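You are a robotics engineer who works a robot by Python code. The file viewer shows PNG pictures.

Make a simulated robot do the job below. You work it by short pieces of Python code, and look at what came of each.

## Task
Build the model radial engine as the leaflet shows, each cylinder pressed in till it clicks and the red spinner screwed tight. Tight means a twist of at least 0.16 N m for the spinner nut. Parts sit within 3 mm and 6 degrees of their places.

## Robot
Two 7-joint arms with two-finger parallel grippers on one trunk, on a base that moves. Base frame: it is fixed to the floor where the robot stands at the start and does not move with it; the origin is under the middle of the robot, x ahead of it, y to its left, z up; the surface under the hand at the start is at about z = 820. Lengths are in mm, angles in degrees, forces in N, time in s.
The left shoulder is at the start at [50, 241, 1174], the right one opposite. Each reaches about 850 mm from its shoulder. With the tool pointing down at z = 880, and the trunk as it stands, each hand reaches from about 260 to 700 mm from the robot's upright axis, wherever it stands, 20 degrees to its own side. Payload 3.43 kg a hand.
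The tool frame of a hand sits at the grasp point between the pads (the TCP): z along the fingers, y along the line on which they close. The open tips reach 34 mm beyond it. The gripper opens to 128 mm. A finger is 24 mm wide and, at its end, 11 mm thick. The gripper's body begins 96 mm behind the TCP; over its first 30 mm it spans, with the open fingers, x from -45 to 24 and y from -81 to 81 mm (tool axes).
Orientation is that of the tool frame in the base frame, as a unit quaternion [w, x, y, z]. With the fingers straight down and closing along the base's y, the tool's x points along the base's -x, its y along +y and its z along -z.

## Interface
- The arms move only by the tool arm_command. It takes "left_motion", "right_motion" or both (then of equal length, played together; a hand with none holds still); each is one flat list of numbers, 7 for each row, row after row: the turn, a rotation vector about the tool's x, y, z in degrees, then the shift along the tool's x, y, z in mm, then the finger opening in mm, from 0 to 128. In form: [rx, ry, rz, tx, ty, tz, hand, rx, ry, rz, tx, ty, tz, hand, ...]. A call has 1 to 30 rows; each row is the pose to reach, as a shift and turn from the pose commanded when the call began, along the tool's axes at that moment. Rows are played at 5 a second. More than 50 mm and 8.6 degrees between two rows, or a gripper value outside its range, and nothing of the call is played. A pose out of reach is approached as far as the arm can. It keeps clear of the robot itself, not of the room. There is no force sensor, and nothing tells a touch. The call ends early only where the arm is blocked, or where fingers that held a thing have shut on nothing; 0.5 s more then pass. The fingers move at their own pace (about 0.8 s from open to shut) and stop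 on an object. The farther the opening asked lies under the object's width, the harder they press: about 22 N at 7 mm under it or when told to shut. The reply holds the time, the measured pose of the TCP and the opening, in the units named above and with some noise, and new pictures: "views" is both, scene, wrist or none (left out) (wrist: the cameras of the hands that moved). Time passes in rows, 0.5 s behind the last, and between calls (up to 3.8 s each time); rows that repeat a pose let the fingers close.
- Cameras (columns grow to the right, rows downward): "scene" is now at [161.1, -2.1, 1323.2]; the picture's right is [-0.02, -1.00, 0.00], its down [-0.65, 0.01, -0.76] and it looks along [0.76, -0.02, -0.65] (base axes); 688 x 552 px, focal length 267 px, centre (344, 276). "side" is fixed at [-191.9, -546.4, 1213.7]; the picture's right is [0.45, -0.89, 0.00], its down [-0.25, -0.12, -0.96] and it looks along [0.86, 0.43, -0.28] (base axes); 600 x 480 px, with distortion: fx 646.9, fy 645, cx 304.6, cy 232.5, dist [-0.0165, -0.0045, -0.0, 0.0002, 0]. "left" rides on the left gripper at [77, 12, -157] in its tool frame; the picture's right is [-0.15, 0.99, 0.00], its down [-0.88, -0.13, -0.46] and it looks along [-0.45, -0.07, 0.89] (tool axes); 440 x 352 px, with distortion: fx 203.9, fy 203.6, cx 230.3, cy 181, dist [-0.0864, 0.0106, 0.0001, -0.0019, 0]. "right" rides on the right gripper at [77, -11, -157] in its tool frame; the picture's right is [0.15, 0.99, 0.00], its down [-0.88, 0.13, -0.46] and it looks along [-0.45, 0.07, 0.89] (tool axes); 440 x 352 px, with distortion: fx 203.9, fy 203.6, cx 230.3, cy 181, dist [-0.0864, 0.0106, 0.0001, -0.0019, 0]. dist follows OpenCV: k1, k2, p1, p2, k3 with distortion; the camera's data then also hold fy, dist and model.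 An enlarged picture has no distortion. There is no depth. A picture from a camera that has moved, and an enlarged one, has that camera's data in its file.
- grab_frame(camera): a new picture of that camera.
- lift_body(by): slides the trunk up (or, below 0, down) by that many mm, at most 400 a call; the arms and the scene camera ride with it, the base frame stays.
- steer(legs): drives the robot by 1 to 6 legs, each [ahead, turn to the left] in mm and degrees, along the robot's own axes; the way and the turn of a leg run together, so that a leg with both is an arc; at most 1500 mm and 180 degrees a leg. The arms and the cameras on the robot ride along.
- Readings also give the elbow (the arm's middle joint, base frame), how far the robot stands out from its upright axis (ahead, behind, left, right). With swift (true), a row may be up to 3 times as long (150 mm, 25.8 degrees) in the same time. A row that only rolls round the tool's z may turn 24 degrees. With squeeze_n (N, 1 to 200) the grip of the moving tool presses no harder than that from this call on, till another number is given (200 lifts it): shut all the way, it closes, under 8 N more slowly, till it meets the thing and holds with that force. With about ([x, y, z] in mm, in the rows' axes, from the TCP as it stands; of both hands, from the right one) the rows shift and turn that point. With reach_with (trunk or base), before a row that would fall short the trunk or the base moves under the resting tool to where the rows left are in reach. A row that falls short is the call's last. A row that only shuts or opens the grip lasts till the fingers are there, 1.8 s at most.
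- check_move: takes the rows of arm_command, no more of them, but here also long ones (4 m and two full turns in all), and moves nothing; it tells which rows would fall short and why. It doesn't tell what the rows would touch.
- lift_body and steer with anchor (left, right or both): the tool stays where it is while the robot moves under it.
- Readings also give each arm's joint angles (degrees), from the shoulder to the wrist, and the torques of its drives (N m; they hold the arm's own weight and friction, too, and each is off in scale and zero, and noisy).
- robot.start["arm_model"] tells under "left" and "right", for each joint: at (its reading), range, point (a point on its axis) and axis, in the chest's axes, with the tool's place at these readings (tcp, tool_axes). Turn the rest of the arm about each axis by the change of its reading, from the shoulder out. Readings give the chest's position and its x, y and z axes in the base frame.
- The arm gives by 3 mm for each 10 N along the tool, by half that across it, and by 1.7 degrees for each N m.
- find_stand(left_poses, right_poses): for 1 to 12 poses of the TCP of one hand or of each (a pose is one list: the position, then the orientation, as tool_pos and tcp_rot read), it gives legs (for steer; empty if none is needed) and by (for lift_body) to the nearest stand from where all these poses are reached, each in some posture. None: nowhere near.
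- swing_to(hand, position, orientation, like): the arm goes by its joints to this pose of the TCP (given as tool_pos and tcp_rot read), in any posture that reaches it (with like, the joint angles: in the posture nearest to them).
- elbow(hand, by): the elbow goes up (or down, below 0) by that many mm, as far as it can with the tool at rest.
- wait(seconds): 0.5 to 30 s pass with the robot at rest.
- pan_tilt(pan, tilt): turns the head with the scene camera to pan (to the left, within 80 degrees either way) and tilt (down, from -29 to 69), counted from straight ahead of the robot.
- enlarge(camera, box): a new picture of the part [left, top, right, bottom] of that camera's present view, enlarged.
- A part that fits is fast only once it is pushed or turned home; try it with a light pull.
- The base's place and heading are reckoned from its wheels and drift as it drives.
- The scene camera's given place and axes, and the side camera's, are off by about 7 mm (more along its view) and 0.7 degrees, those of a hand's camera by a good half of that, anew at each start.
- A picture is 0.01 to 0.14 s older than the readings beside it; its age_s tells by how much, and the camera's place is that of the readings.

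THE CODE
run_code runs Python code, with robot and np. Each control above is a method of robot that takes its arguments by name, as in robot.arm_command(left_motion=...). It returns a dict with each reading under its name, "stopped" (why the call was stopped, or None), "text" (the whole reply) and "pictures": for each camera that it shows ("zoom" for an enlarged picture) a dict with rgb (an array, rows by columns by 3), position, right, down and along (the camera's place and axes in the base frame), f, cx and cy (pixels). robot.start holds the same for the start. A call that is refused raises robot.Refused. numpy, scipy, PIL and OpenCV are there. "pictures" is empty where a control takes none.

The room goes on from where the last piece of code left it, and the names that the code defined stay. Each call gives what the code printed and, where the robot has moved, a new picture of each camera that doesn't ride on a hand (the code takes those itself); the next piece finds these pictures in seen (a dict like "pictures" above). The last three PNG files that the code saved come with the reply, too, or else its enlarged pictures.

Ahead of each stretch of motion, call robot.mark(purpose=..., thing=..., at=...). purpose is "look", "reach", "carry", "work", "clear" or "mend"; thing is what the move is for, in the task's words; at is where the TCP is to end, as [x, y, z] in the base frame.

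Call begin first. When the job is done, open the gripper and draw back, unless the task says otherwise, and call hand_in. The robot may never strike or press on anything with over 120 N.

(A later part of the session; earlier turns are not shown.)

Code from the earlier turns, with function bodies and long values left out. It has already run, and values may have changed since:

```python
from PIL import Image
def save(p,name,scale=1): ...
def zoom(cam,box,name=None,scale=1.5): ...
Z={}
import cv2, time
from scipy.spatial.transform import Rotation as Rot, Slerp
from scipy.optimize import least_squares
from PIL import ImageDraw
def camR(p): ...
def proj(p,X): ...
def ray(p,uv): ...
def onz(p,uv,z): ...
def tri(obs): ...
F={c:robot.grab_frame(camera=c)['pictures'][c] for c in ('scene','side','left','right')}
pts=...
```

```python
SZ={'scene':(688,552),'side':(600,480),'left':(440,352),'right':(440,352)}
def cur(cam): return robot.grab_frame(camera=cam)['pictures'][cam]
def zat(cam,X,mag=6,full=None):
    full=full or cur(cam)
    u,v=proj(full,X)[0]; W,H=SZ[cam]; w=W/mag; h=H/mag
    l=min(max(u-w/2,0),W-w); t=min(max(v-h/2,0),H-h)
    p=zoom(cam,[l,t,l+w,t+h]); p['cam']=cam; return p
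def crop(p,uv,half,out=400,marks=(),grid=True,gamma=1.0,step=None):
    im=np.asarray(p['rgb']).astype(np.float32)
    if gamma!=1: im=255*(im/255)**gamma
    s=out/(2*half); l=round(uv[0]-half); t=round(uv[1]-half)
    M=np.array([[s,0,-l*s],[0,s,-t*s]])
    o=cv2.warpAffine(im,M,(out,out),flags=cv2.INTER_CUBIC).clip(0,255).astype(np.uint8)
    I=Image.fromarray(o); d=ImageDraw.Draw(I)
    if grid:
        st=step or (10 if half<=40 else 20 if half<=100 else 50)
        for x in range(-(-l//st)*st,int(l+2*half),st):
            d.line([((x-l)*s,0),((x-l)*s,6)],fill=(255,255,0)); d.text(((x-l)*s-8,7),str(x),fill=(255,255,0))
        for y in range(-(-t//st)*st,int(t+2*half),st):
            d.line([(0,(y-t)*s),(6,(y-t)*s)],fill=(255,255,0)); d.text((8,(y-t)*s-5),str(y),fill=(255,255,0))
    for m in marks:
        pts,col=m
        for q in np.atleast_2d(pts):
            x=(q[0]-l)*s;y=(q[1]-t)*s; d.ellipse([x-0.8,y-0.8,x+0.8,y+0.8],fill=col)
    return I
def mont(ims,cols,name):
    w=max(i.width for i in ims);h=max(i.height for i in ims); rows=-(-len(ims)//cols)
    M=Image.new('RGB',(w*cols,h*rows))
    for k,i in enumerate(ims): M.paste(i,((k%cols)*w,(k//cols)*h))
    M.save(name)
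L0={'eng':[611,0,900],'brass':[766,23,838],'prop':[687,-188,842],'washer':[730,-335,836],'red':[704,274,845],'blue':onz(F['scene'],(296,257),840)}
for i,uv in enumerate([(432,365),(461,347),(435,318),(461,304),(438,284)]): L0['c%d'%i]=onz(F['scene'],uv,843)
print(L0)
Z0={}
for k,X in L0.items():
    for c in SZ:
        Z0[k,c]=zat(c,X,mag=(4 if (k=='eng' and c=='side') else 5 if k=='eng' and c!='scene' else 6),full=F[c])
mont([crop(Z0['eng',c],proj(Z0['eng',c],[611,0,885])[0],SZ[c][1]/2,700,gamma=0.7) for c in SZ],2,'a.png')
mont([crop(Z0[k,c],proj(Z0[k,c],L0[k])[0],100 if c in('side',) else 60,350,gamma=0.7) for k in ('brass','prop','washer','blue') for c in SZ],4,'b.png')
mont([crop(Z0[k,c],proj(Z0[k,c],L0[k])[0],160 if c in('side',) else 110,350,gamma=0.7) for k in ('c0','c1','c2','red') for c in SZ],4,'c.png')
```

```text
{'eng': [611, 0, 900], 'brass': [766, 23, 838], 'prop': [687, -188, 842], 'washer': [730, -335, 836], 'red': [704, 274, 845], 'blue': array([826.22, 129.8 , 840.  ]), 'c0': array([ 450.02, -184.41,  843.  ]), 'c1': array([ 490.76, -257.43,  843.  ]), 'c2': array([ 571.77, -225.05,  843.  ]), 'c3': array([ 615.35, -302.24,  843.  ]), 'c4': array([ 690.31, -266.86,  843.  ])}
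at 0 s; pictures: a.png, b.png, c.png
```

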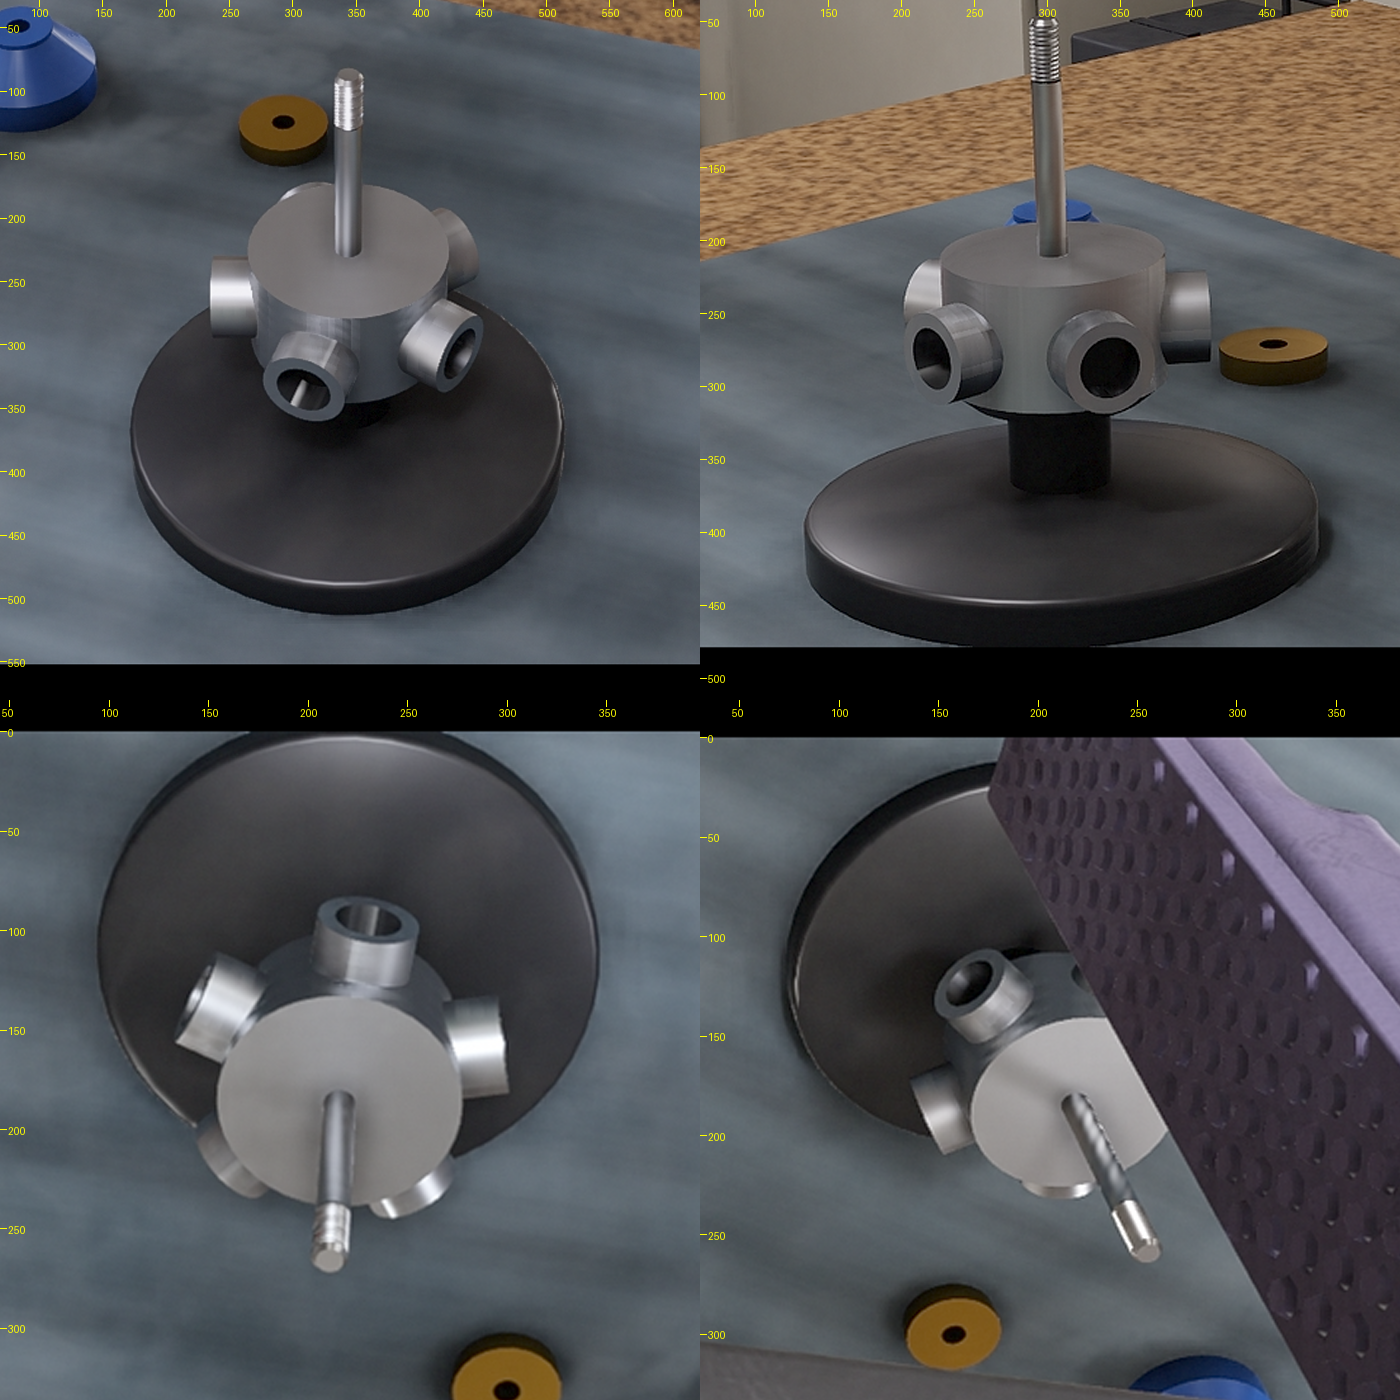

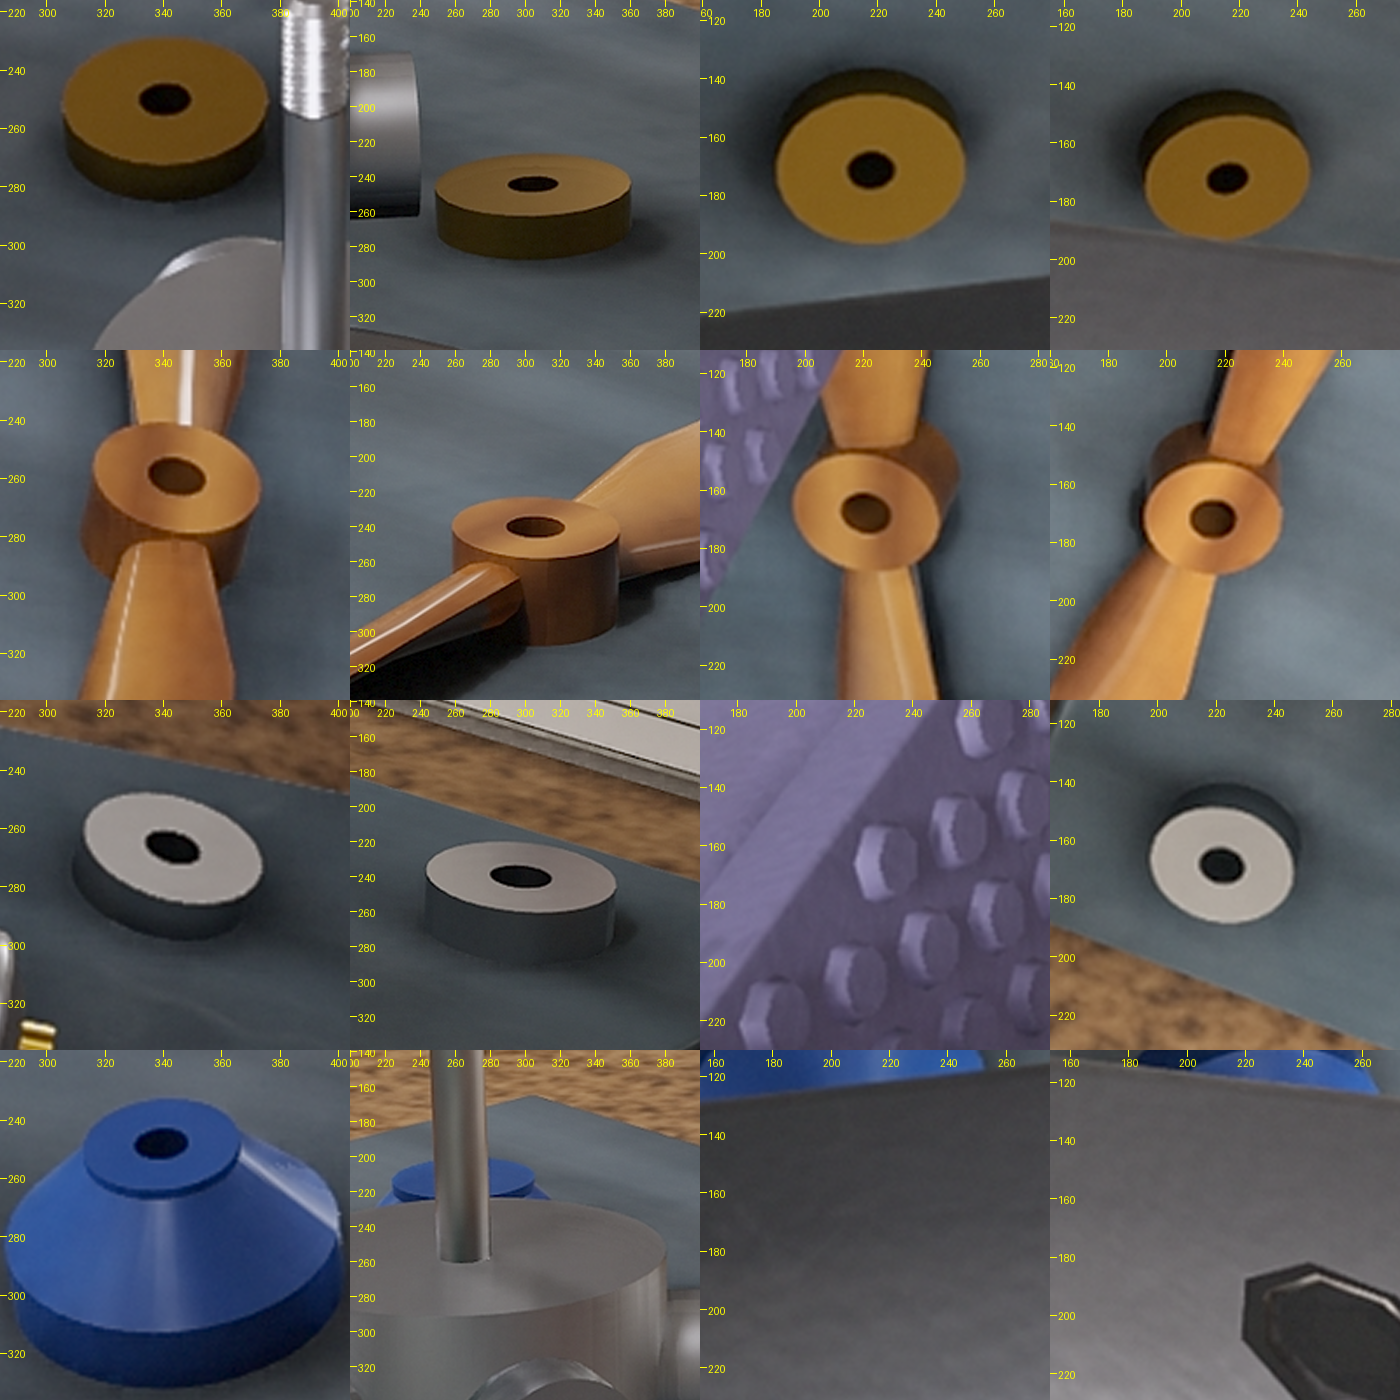

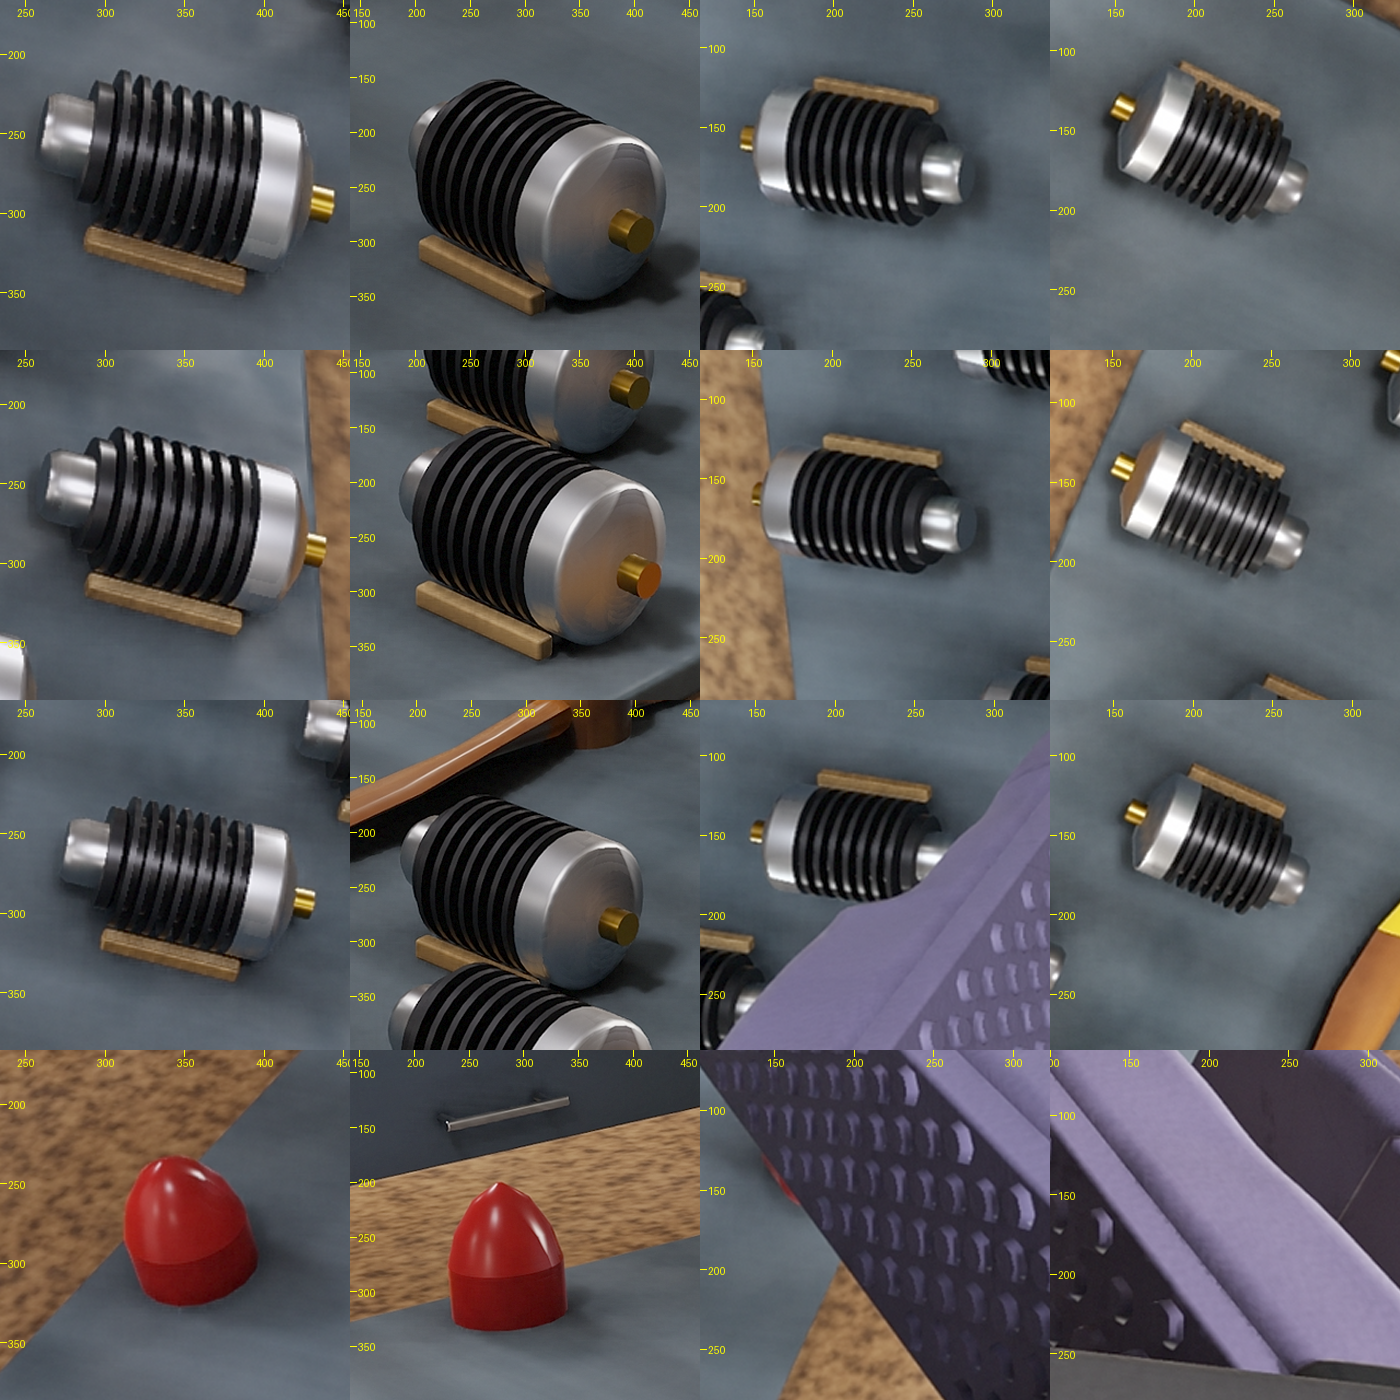

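```python
def m2p(p,X,half,out,tile,xy):
    uv=proj(p,X)[0]; s=out/(2*half); l=round(uv[0]-half); t=round(uv[1]-half)
    return np.array([l+(xy[0]%out)/s,t+(xy[1]%out)/s])
PO=[]
for k,o in {'brass':dict(scene=(164.5,99),side=(533,184),left=(871,170),right=(1227,178)),
 'prop':dict(scene=(177,476),side=(535.5,527),left=(866,513),right=(1213,519)),
 'washer':dict(scene=(173,848),side=(521,876.5),right=(1221.5,866)),
 'blue':dict(scene=(161,1143),side=(463.5,1177))}.items():
    for c,xy in o.items(): PO.append((k,Z0[k,c],m2p(Z0[k,c],L0[k],100 if c=='side' else 60,350,0,xy)))
for k,o in {'case':dict(scene=(348.5,250),side=(1053,253),left=(339,1100),right=(1075,1102)),
 'tip':dict(scene=(348.5,75),side=(1044,19),left=(329,1260),right=(1146,1251)),
 's0':dict(scene=(303.5,389),side=(931,359),left=(368,921)),
 's1':dict(scene=(459,353),side=(1109.5,368),right=(969,981))}.items():
    for c,xy in o.items(): PO.append((k,Z0['eng',c],m2p(Z0['eng',c],[611,0,885],SZ[c][1]/2,700,0,xy)))
for k,o in {'c0':dict(scene=(333,205),side=(638,235),right=(1114,105)),'c1':dict(scene=(325,551),side=(649,580),right=(1115,464)),'c2':dict(scene=(314,904),side=(625,929),right=(1128,811))}.items():
    for c,xy in o.items(): PO.append((k,Z0[k,c],m2p(Z0[k,c],L0[k],160 if c=='side' else 110,350,0,xy)))
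CC={c:np.zeros(6) for c in SZ}
def corr(p,cc=None):
    cc=CC[p['cam']] if cc is None else cc
    R=camR(p); U,_,Vt=np.linalg.svd(R); R=U@Vt
    q=dict(p); q['position']=p['position']+cc[3:]@R
    R2=Rot.from_rotvec(np.radians(cc[:3])).as_matrix().T@R
    q['right'],q['down'],q['along']=R2; return q
PR={'scene':np.array([.5,.5,.5,4,4,7]),'side':np.array([.5,.5,.5,4,4,7]),'left':np.array([.3,.3,.3,2.3,2.3,4]),'right':np.array([.3,.3,.3,2.3,2.3,4])}
names=sorted({k for k,_,_ in PO})
X0={k:tri([(p,uv) for kk,p,uv in PO if kk==k])[0] for k in names}
def res(x):
    cc={c:x[6*i:6*i+6] for i,c in enumerate(SZ)}; X={k:x[24+3*i:27+3*i] for i,k in enumerate(names)}
    r=[(proj(corr(p,cc[p['cam']]),X[k])[0]-uv)/0.7 for k,p,uv in PO]
    r+=[cc[c]/PR[c] for c in SZ]
    r.append((X['tip'][:2]-X['case'][:2])/0.1); r.append(np.array([X['c0'][2]-X['c1'][2],X['c0'][2]-X['c2'][2],X['s0'][2]-X['s1'][2]])/0.2)
    return np.concatenate(r)
s=least_squares(res,np.r_[np.zeros(24),np.concatenate([X0[k] for k in names])])
for i,c in enumerate(SZ): CC[c]=s.x[6*i:6*i+6]; print(c,CC[c])
X1={k:s.x[24+3*i:27+3*i] for i,k in enumerate(names)}
for k in X1: print(k,X1[k])
print(s.fun)
for i in range(3):
    r=robot.grab_frame(camera='right'); print(r.keys(), r['pictures']['right']['position'])
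```

```text
scene [-0.59  0.2  -0.91 -0.24  3.22  1.43]
side [ 0.15 -0.08  0.14  2.14  2.27 -1.34]
left [-0.02  0.17  0.02 -1.48  1.29 -4.59]
right [-0.01 -0.18  0.28  2.15  0.41  1.83]
blue [800.06 125.18 858.7 ]
brass [769.11  22.81 836.52]
c0 [ 435.11 -217.4   844.51]
c1 [ 476.74 -289.54  844.55]
c2 [ 552.95 -256.29  844.58]
case [611.53  -2.25 913.06]
prop [ 686.32 -190.59  842.39]
s0 [572.93  10.82 893.17]
s1 [587.43 -35.15 893.16]
tip [611.57  -2.27 978.19]
washer [ 727.03 -335.88  836.6 ]
[-0.24  0.13  0.24 -0.5   0.69 -0.32 -0.83 -0.6   0.29 -0.15 -0.15  0.28 -0.25 -0.24  0.3   0.71  0.93 -0.42 -0.32  0.5   0.51  0.77 -0.38  0.66  0.35 -0.36
  0.   -0.87 -0.97  1.25 -0.25  1.72 -1.15 -0.02  0.42 -0.1  -0.87  0.07 -0.49 -0.41  0.85 -0.12 -0.13 -0.02  0.57 -0.21  0.31 -0.64  0.44  0.68 -0.46 -0.04
 -0.08  1.35  0.    0.33  0.2  -0.58  0.16 -0.3   0.07 -0.5  -0.38  0.38 -0.53  0.11 -1.37  0.39  1.21 -0.43  0.71 -1.57 -1.18  0.4  -1.82 -0.06  0.81  0.2
  0.3  -0.16  0.28  0.53  0.57 -0.19 -0.06  0.55  0.07 -0.64  0.56 -1.15 -0.02 -0.6   0.93  0.93  0.18  0.46  0.4  -0.18 -0.17 -0.36  0.03]
dict_keys(['stopped', 'text', 'taken', 'pictures']) [ 301.4 -238.7 1375.7]
dict_keys(['stopped', 'text', 'taken', 'pictures']) [ 301.4 -238.7 1375.7]
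dict_keys(['stopped', 'text', 'taken', 'pictures']) [ 301.4 -238.7 1375.7]
at 0 s; pictures: none, as the robot has not moved
```

```python
from scipy import ndimage as ndi
def unit(v): v=np.asarray(v,float); return v/np.linalg.norm(v)
def dirv(a): return np.array([np.cos(np.radians(a)),np.sin(np.radians(a)),0.])
EZ=np.array([0,0,1.])
def basis(a):
    u=unit(np.cross(a,[1,0,0])) if abs(a[2])>0.7 else unit(np.cross(a,EZ)); return u,np.cross(a,u)
# curve = ('c',O,a,s,r) circle ; ('s',O,a,s0,s1,r,sign) silhouette line
def cpts(cv,C,t):
    if cv[0]=='c':
        _,O,a,s,r=cv; u,v=basis(a); return O+a*s+r*(np.outer(np.cos(2*np.pi*t),u)+np.outer(np.sin(2*np.pi*t),v))
    if cv[0]=='l':
        return cv[1]+np.outer(t,cv[2]-cv[1])
    _,O,a,s0,s1,r,sg=cv; w=C-O; w=w-a*(w@a); d=np.linalg.norm(w); w/=d; n=np.cross(a,w); c=min(r/d,0.99)
    return O+np.outer(s0+(s1-s0)*t,a)+r*(c*w+sg*np.sqrt(1-c*c)*n)
def sil(O,a,s0,s1,r): return [('s',O,a,s0,s1,r,1),('s',O,a,s0,s1,r,-1)]
def hidden(P,C,solids,eps=0.25):
    h=np.zeros(len(P),bool); D=C-P; Ln=np.linalg.norm(D,axis=1); D=D/Ln[:,None]
    for O,a,s0,s1,r in solids:
        w=P-O; ws=w@a; ds=D@a; wp=w-np.outer(ws,a); dp=D-np.outer(ds,a)
        A=(dp*dp).sum(1)+1e-12;B=(wp*dp).sum(1);Cc=(wp*wp).sum(1)-(r-eps)**2; disc=B*B-A*Cc
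        sq=np.sqrt(np.maximum(disc,0)); t0=(-B-sq)/A;t1=(-B+sq)/A
        ds=np.where(abs(ds)<1e-9,1e-9,ds); u0=(s0+eps-ws)/ds;u1=(s1-eps-ws)/ds
        lo=np.maximum(np.maximum(t0,np.minimum(u0,u1)),0);hi=np.minimum(np.minimum(t1,np.maximum(u0,u1)),Ln)
        h|=(disc>0)&(hi>lo)
    return h
def prep(p):
    if 'g' not in p:
        im=255*(np.asarray(p['rgb']).astype(np.float32)/255)
        p['g']=np.stack([ndi.gaussian_filter(im[...,i],0.8) for i in range(3)],-1)
    return p['g']
def findedges(p,q,cv,solids,rng=4,thr=5,spacing=4):
    C=q['position']; t=np.linspace(0,1,41); uv=proj(q,cpts(cv,C,t)); Ln=np.linalg.norm(np.diff(uv,axis=0),axis=1).sum()
    n=int(min(max(Ln/spacing,4),90)); t=(np.arange(n)+.5)/n
    P=cpts(cv,C,t); uv=proj(q,P); T=proj(q,cpts(cv,C,t+1e-3))-uv; T/=np.linalg.norm(T,axis=1)[:,None]+1e-12; N=np.c_[-T[:,1],T[:,0]]
    g=prep(p);H,W=g.shape[:2]
    ok=~hidden(P,C,solids)&(uv[:,0]>rng+2)&(uv[:,0]<W-rng-3)&(uv[:,1]>rng+2)&(uv[:,1]<H-rng-3)
    if not ok.any(): return None
    t,uv,N,T=t[ok],uv[ok],N[ok],T[ok]
    ss=np.arange(-rng-.5,rng+.51,0.25); S=uv[:,None,:]+ss[None,:,None]*N[:,None,:]
    V=0
    for k in (-1,0,1):
        S2=S+k*T[:,None,:]
        V=V+np.stack([ndi.map_coordinates(g[...,i],[S2[...,1],S2[...,0]],order=1) for i in range(3)],-1)/3
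    G=np.linalg.norm(V[:,4:]-V[:,:-4],axis=2)/1.7; G=ndi.gaussian_filter1d(G,1.5,axis=1); s2=ss[2:-2]
    j=(G*np.exp(-(s2/rng)**2*0.7)).argmax(1); gm=G[np.arange(len(j)),j]
    # climb to the true local max
    for _ in range(6):
        jl=np.clip(j-1,0,len(s2)-1); jr=np.clip(j+1,0,len(s2)-1); ar=np.arange(len(j))
        j=np.where(G[ar,jl]>G[ar,j],jl,np.where(G[ar,jr]>G[ar,j],jr,j))
    ok=(gm>thr)&(j>0)&(j<len(s2)-1)
    if 'mask' in p: ok&=~p['mask'][uv[:,1].astype(int),uv[:,0].astype(int)]
    if ok.sum()<2: return None
    return t[ok],(uv+s2[j][:,None]*N)[ok],N[ok]
def overlay(p,q,curves,solids,centre,half,out=600,edges=(),gamma=0.7):
    ms=[]
    for cv in curves:
        P=cpts(cv,q['position'],np.linspace(0,1,70 if cv[0]=='c' else 12)); P=P[~hidden(P,q['position'],solids)]
        if len(P): ms.append((proj(q,P),(0,255,0)))
    for e in edges: ms.append((e,(255,0,0)))
    return crop(p,proj(q,centre)[0],half,out,ms,gamma=gamma)
PAR=dict(ex=611.5,ey=-2.3,mz=826.5,ea=161.5,caseh=86.5,caser=30,sockh=66.7,sockR=40.7,sockro=12.5,sockri=8.3,shr=4,tiph=151.7,baser=70,baseh=12)
def m_engine(P,sfx=''):
    O=np.array([P['ex'+sfx],P['ey'+sfx],P['mz']]); cv=[('c',O,EZ,P['caseh'],P['caser'])]+sil(O,EZ,P['caseh']+3,P['tiph']-22,P['shr'])+[('c',O,EZ,P['tiph'],2.6)]
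    so=[(O,EZ,P['caseh']-40,P['caseh'],P['caser']),(O,EZ,P['caseh']-1,P['tiph']-1,P['shr']),(O,EZ,0,P['baseh'],P['baser']),(O,EZ,0,50,14)]
    for k in range(5):
        a=dirv(P['ea'+sfx]+72*k); S=O+EZ*P['sockh']
        cv+=[('c',S,a,P['sockR'],P['sockro']),('c',S,a,P['sockR'],P['sockri'])]
        so.append((S,a,10,P['sockR'],P['sockro']))
    return cv,so
ims=[]
for c in SZ:
    p=Z0['eng',c]; cv,so=m_engine(PAR); O=np.array([PAR['ex'],PAR['ey'],PAR['mz']])
    cv+=[('c',O,EZ,0,70),('c',O,EZ,12,70),('c',O,EZ,46.5,30)]
    ims.append(overlay(p,corr(p),cv,so,[611,0,885],SZ[c][1]/2,700))
mont(ims,2,'a.png')
```

```text
at 0 s; pictures: a.png
```

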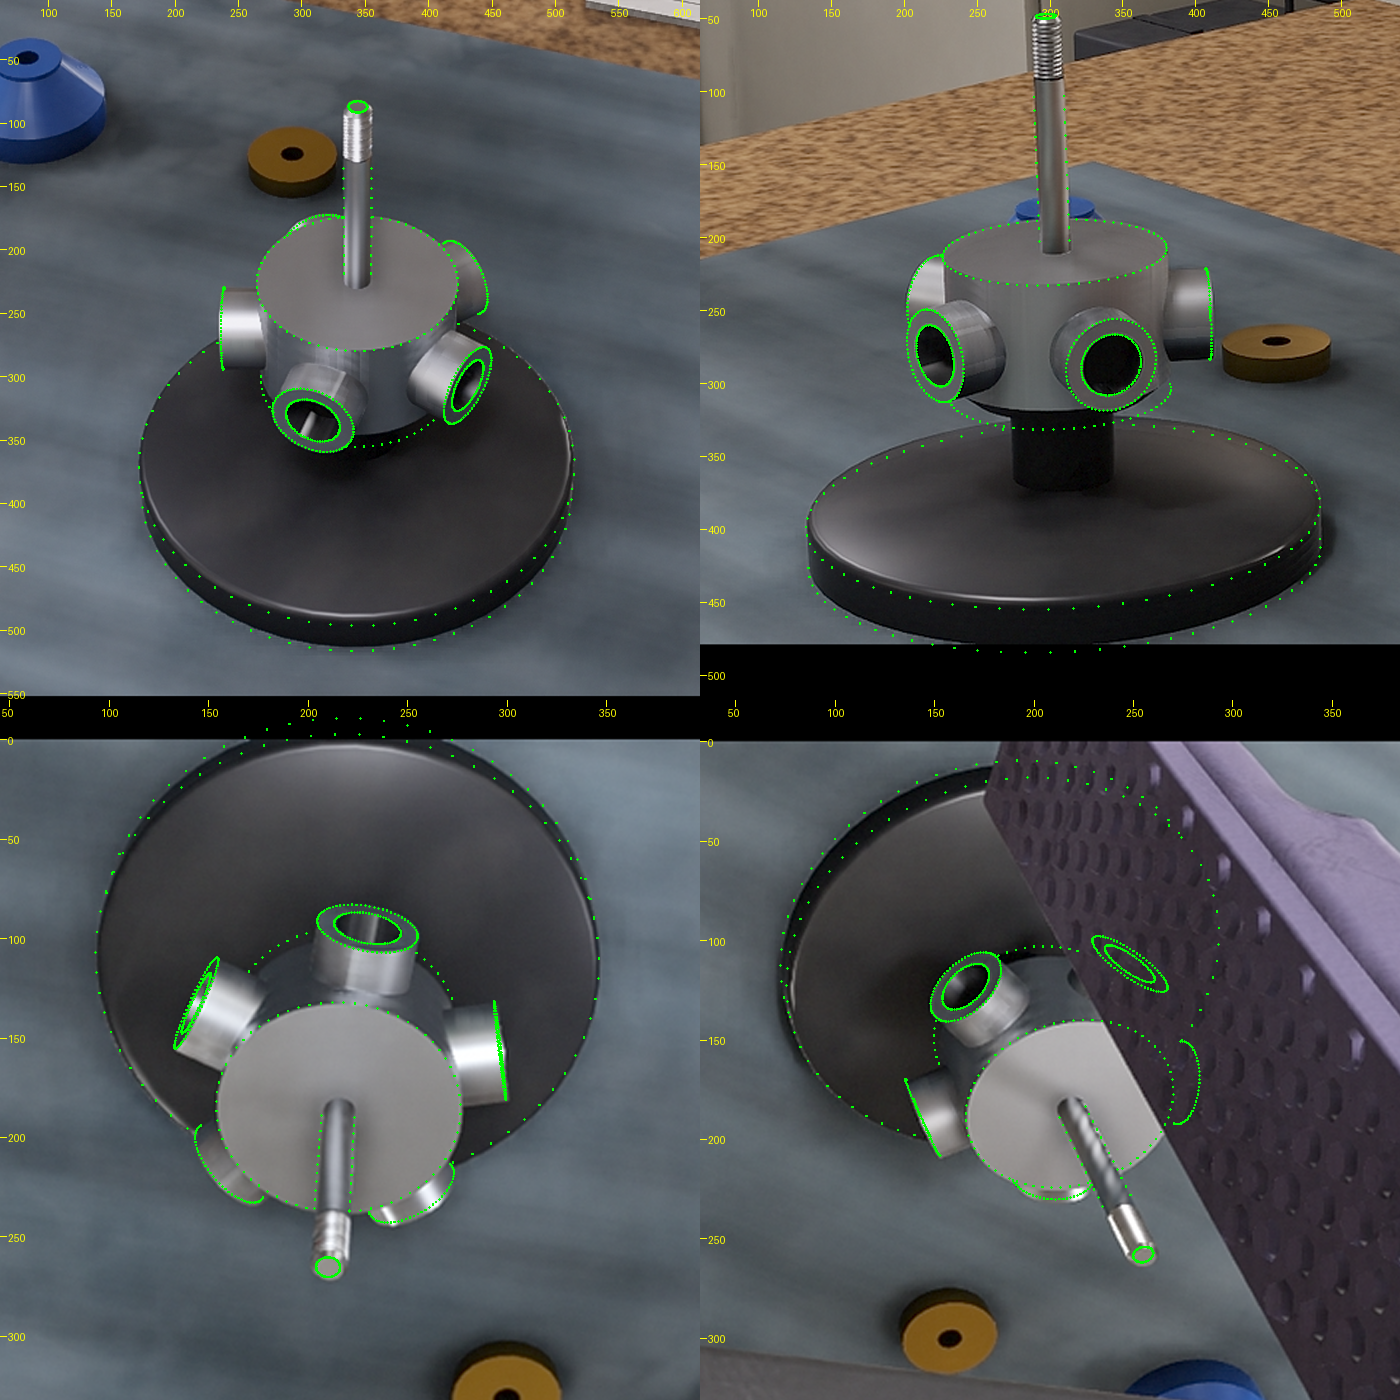

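```python
PAR.update(mz=828,caseh=85,sockh=65.2,tiph=150.2)
# rectified side view of a cylinder: sample on the plane through the axis facing the camera
def rectify(p,O,a,srng,rrng,res=10,gamma=0.7,q=None):
    q=q or corr(p); w=q['position']-O; w=unit(w-a*(w@a)); n=np.cross(a,w)
    S,R=np.meshgrid(np.arange(srng[0],srng[1],1/res),np.arange(rrng[0],rrng[1],1/res))
    uv=proj(q,O+np.outer(S.ravel(),a)+np.outer(R.ravel(),n)).astype(np.float32).reshape(*S.shape,2)
    im=255*(np.asarray(p['rgb']).astype(np.float32)/255)**gamma
    I=Image.fromarray(cv2.remap(im,uv[...,0],uv[...,1],cv2.INTER_CUBIC).clip(0,255).astype(np.uint8)); d=ImageDraw.Draw(I)
    for s in range(int(np.ceil(srng[0]/5)*5),int(srng[1]),5):
        x=(s-srng[0])*res; d.text((x-5,0),str(s),fill=(255,255,0))
        for r in range(int(np.ceil(rrng[0]/5)*5),int(rrng[1]),5):
            y=(r-rrng[0])*res; d.rectangle([x-.6,y-.6,x+.6,y+.6],fill=(0,255,0) if r else (255,0,0))
    for r in range(int(np.ceil(rrng[0]/5)*5),int(rrng[1]),5): d.text((0,(r-rrng[0])*res-5),str(r),fill=(255,255,0))
    return I
sp=tri([(corr(Z0['c0',c]),m2p(Z0['c0',c],L0['c0'],110,350,0,xy)) for c,xy in dict(left=(966,177),scene=(43,128)).items()]); print(sp); d=sp[0]-X1['c0']; print(np.linalg.norm(d),np.degrees(np.arctan2(d[1],d[0])))
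a=unit([d[0],d[1],0])
mont([rectify(Z0['c0',c],X1['c0'],a,(-5,72),(-25,25),9) for c in ('scene','right','left','side')],2,'a.png')
red=tri([(corr(Z0['red',c]),m2p(Z0['red',c],L0['red'],160 if c=='side' else 110,350,0,xy)) for c,xy in dict(side=(498,1183),scene=(160,1165)).items()]); print(red)
ims=[]
for k,X in (('red',red[0]),('blue',X1['blue']),('brass',X1['brass']),('prop',X1['prop']),('washer',X1['washer'])):
    ims.append(rectify(Z0[k,'side'],np.r_[X[:2],828],EZ,(-10,55),(-25,25),8))
ims.append(rectify(Z0['eng','side'],np.r_[X1['case'][:2],828],EZ,(90,155),(-25,25),8))
mont(ims,3,'b.png')
```

```text
(array([ 454.53, -162.42,  842.44]), [0.03438456804218876, 0.03438456804217054])
58.34780621460835 70.54694376982117
(array([681.55, 262.5 , 867.1 ]), [0.41942060200642517, 0.41942060200634707])
at 0 s; pictures: a.png, b.png
```

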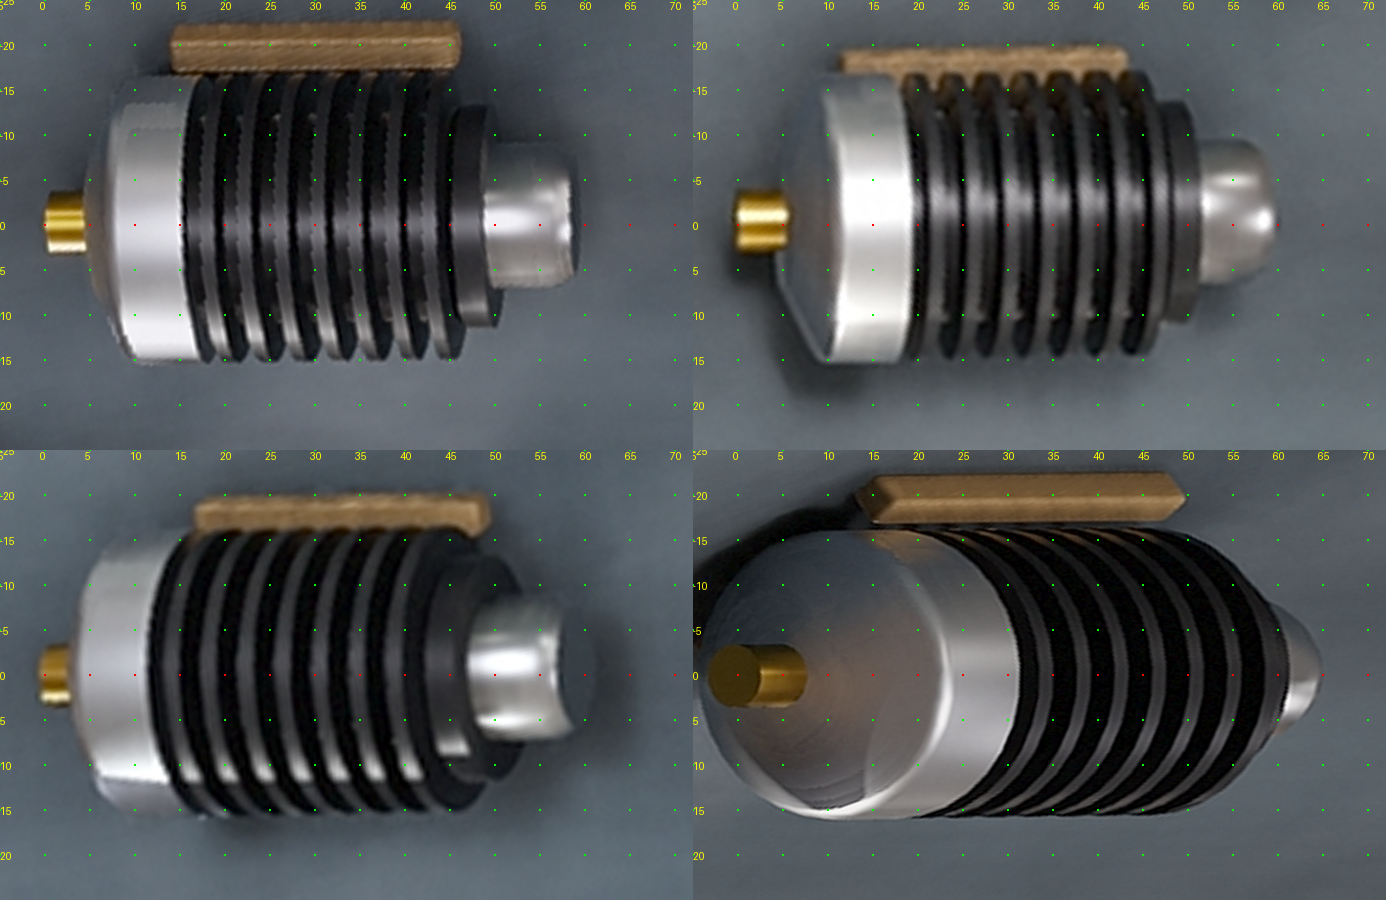

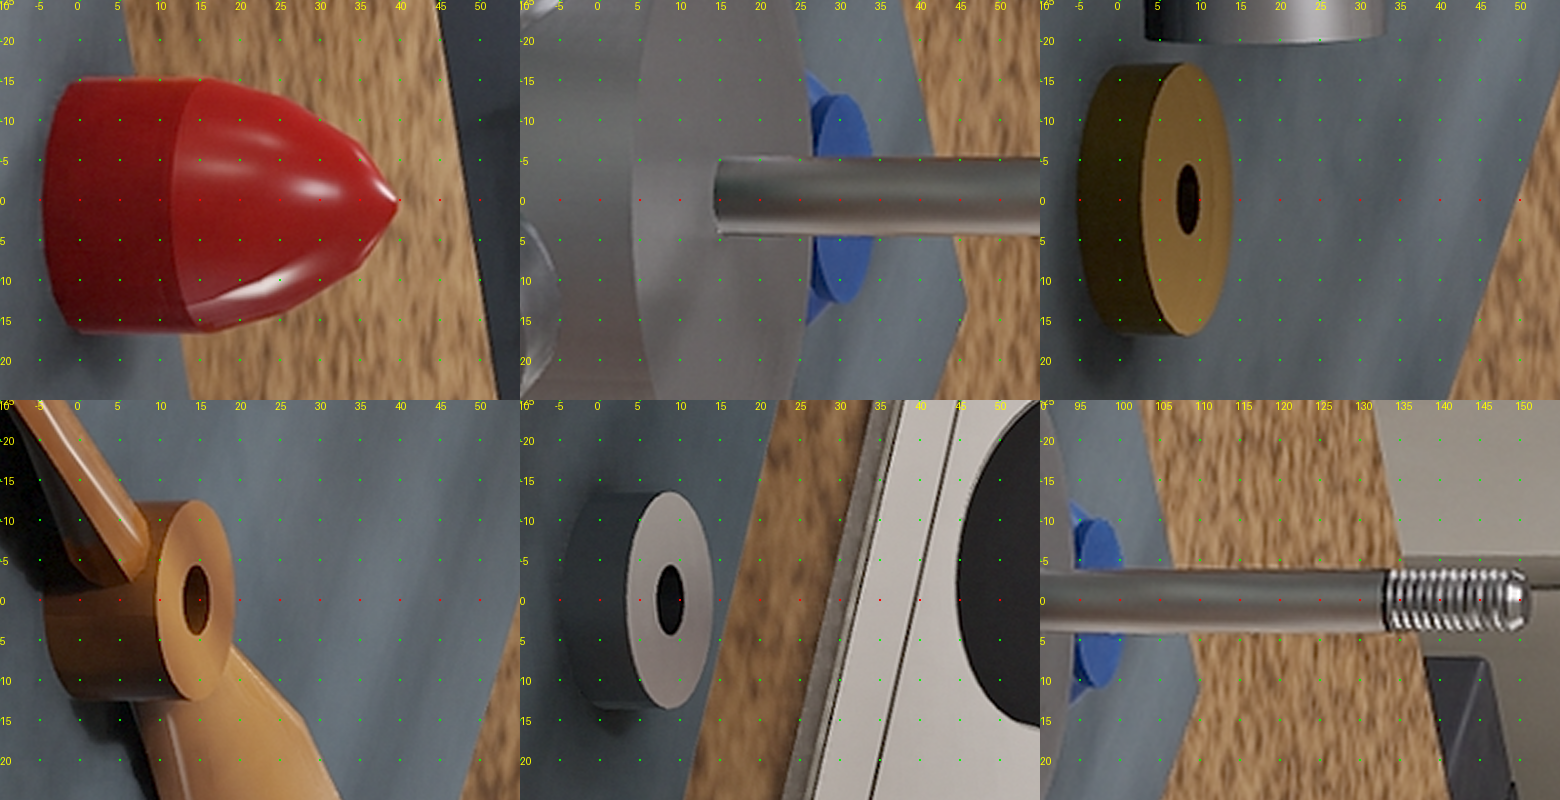

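```python
for c in F: F[c]['cam']=c
Fc={c:corr(F[c]) for c in F}
for n,uv in dict(tFL=(139,319),tFR=(574,452),tBL=(278,198),mFL=(197,324),mFR=(479,405),mBL=(278,235),mBR=(469,271),lfL=(369,246),lfR=(505,270)).items(): print(n,onz(Fc['scene'],uv,822 if n[0]!='m' else 828))
print('legs',onz(Fc['scene'],(232,436),0),onz(Fc['scene'],(445,519),0))
print('wheels',onz(Fc['left'],(172,35),60),onz(Fc['left'],(241,22),60),onz(Fc['right'],(262,48),60),onz(Fc['right'],(327,60),60))
print('leaflet top',tri([(Fc['scene'],(387,148)),(Fc['side'],(404,116))]))
print('tFR',tri([(Fc['scene'],(574,452)),(Fc['right'],(167,68.5)),(Fc['left'],(48,87))]))
print('tFL',tri([(Fc['scene'],(139,319)),(Fc['right'],(417,205.5)),(Fc['left'],(392,148.5)),(Fc['side'],(7,265))]))
AM=robot.start['arm_model']
def fk(h,q,allpts=False):
    m=AM[h]; R=np.eye(3); t=np.zeros(3); pts=[];axs=[]
    for i in range(7):
        p=np.array(m['point'][i]);a=unit(m['axis'][i]); pts.append(R@p+t); axs.append(R@a)
        Ri=Rot.from_rotvec(a*np.radians(q[i]-m['at'][i])).as_matrix()
        t=t+R@(p-Ri@p); R=R@Ri
    P=R@np.array(m['tcp'])+t; RR=R@np.array(m['tool_axes']).T
    return (P,RR,np.array(pts),np.array(axs)) if allpts else (P,RR)
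for h in AM:
    P,R,pts,axs=fk(h,np.zeros(7),True); print(h,P,'\n',R,'\n',pts,'\n',axs)
zoom('right',[200,0,440,190],'a.png',2); zoom('left',[100,0,340,190],'b.png',2);
```

```text
tFL [580.11 470.8  822.  ]
tFR [ 297.2  -387.13  822.  ]
tBL [1246.93  257.15  822.  ]
mFL [559.77 324.71 828.  ]
mFR [ 371.14 -257.74  828.  ]
mBL [943.3  204.26 828.  ]
mBR [ 752.94 -381.62  828.  ]
lfL [ 888.03 -101.96  822.  ]
lfR [ 765.08 -496.02  822.  ]
legs [601.31 470.07   0.  ] [ 315.3  -396.47    0.  ]
wheels [  94.13 -218.29   60.  ] [ 90.59 152.94  60.  ] [113.57 -79.45  60.  ] [108.86 307.    60.  ]
leaflet top (array([1027.84, -148.8 , 1085.12]), [0.4084849362803623, 0.40848493628041926])
tFR (array([ 298.45, -392.43,  815.23]), [0.604907121177827, 0.6074422190365261, 0.27294696372970445])
tFL (array([586.56, 478.13, 818.1 ]), [2.9712647207290668, 2.7104481278579144, 0.199447074126793, 0.23317817326148849])
left [  49.86  241.11 -846.03] 
 [[-1.  0.  0.]
 [ 0.  1. -0.]
 [-0. -0. -1.]] 
 [[  50.    176.8     0.  ]
 [  50.    241.2     0.  ]
 [  49.98  241.16  -93.  ]
 [  69.97  241.25 -309.99]
 [  49.97  241.17 -405.98]
 [  49.96  241.19 -610.02]
 [  49.93  241.2  -665.02]] 
 [[ 0. -1.  0.]
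 [ 1.  0.  0.]
 [-0. -0.  1.]
 [ 0. -1. -0.]
 [ 0.  0.  1.]
 [-0. -1.  0.]
 [-0.  0.  1.]]
right [  50.04 -241.13 -846.13] 
 [[-1. -0.  0.]
 [-0.  1. -0.]
 [-0. -0. -1.]] 
 [[  50.   -176.7     0.  ]
 [  50.   -241.1     0.  ]
 [  50.04 -241.1   -93.01]
 [  69.96 -241.03 -310.05]
 [  49.93 -241.06 -406.12]
 [  49.99 -241.13 -610.12]
 [  50.02 -241.08 -665.12]] 
 [[ 0. -1.  0.]
 [-1.  0. -0.]
 [ 0.  0. -1.]
 [ 0. -1. -0.]
 [ 0. -0. -1.]
 [ 0. -1.  0.]
 [ 0. -0. -1.]]
at 0 s; pictures: a.png, b.png
```

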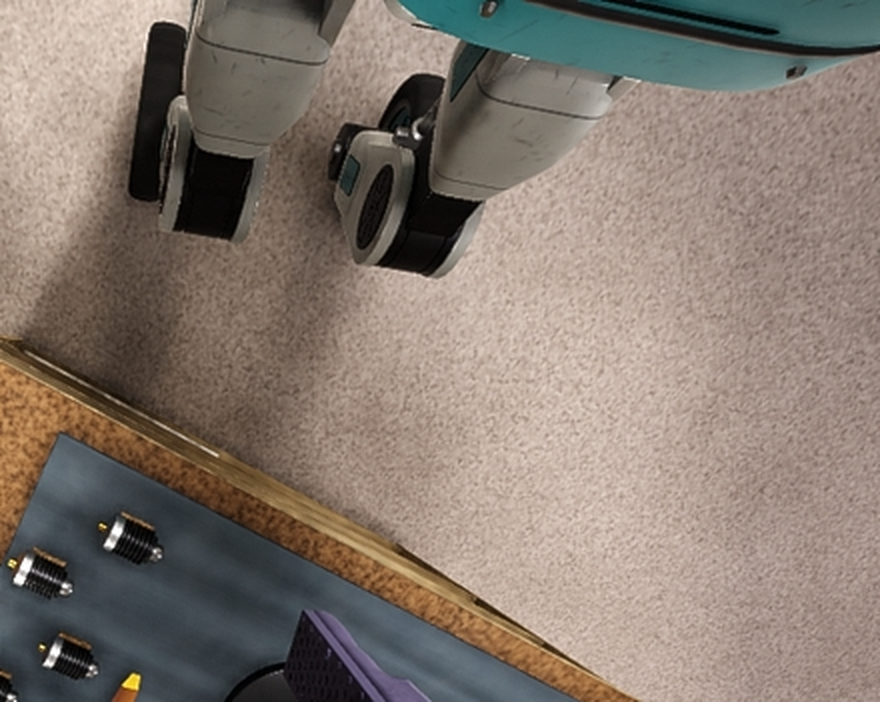

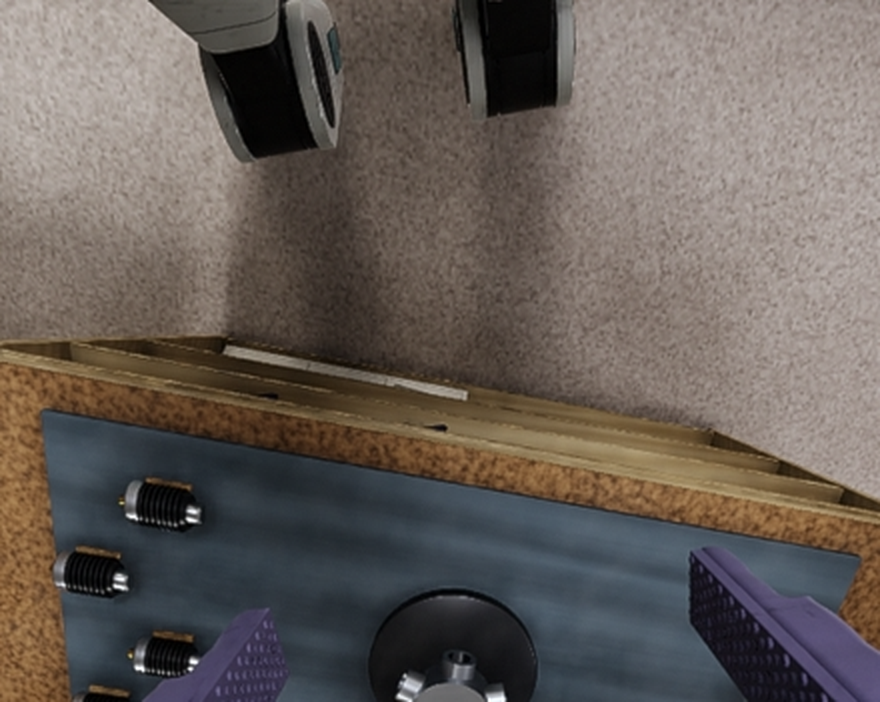

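```python
print('kneeR',tri([(Fc['left'],(172,35.5)),(Fc['right'],(261,48.5))]),'kneeL',tri([(Fc['left'],(242,22.5)),(Fc['right'],(327,60))]))
# part models; each returns curves, solids
def m_disc(O,a,P,k): return [('c',O,a,P[k+'h'],P[k+'r']),('c',O,a,P[k+'h'],P['holer'])],[(O,a,0,P[k+'h'],P[k+'r'])]
def m_blue(O,a,P): return [('c',O,a,P['blueh'],P['holer']),('c',O,a,P['blueh'],P['bluert']),('c',O,a,0,P['bluer']),('c',O,a,P['blueh1'],P['bluer'])],[(O,a,0,P['blueh1'],P['bluer']),(O,a,0,P['blueh'],P['bluert'])]+[(O,a,0,P['blueh1']+i*1.8,P['bluer']-i*1.5) for i in range(1,10)]
def m_red(O,a,P): return [('c',O,a,0,P['redr']),('c',O,a,P['redh'],P['redr'])]+sil(O,a,1,15,P['redr']),[(O,a,0,P['redh'],P['redr']),(O,a,0,18,15.5),(O,a,0,20,15),(O,a,0,25,13.5),(O,a,0,30,10.5),(O,a,0,34,8)]
# cylinder: origin at the middle of the fins (30 from the plug's end), a towards the spigot
def m_cyl(O,a,P):
    cv=[('c',O,a,-30,P['plugr']),('c',O,a,P['heads'],P['cylr']),('c',O,a,P['cols'],P['spigr'])]+sil(O,a,-29.5,-26,P['plugr'])+sil(O,a,-19,-13,P['cylr'])+sil(O,a,21.5,26.5,P['spigr'])+sil(O,a,17.5,20,P['colr'])
    so=[(O,a,-30,-20,P['plugr']),(O,a,-20.5,15.5,P['cylr']),(O,a,-23,-20,11),(O,a,-24.5,-20,8),(O,a,15,P['cols'],P['colr']),(O,a,20,28.5,P['spigr'])]
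    return cv,so
PAR.update(holer=4.4,brassr=17,brassh=8,propr=12.5,proph=14,washerr=13.5,washerh=8,blueh=30,bluert=13,bluer=28,blueh1=10,redr=16,redh=16,plugr=3.3,heads=-12.3,cylr=16,cols=20.5,spigr=8,colr=12,mz=828.4,caseh=84.7,sockh=64.8,tiph=150)
for k in ('brass','prop','washer','blue'): PAR[k+'x'],PAR[k+'y']=X1[k][:2]
PAR['redx'],PAR['redy']=red[0][:2]
ims=[crop(Z0[k,c],proj(Z0[k,c],L0[k])[0],160 if c in('side',) else 110,350,gamma=0.7) for k in ('c3','c4') for c in SZ]; mont(ims,4,'a.png')
```

```text
kneeR (array([ 177.06, -131.9 ,  464.14]), [3.1605477970690856, 3.160547797069059]) kneeL (array([179.84, 122.98, 501.06]), [6.130083879338133, 6.130083879338086])
at 0 s; pictures: a.png
```

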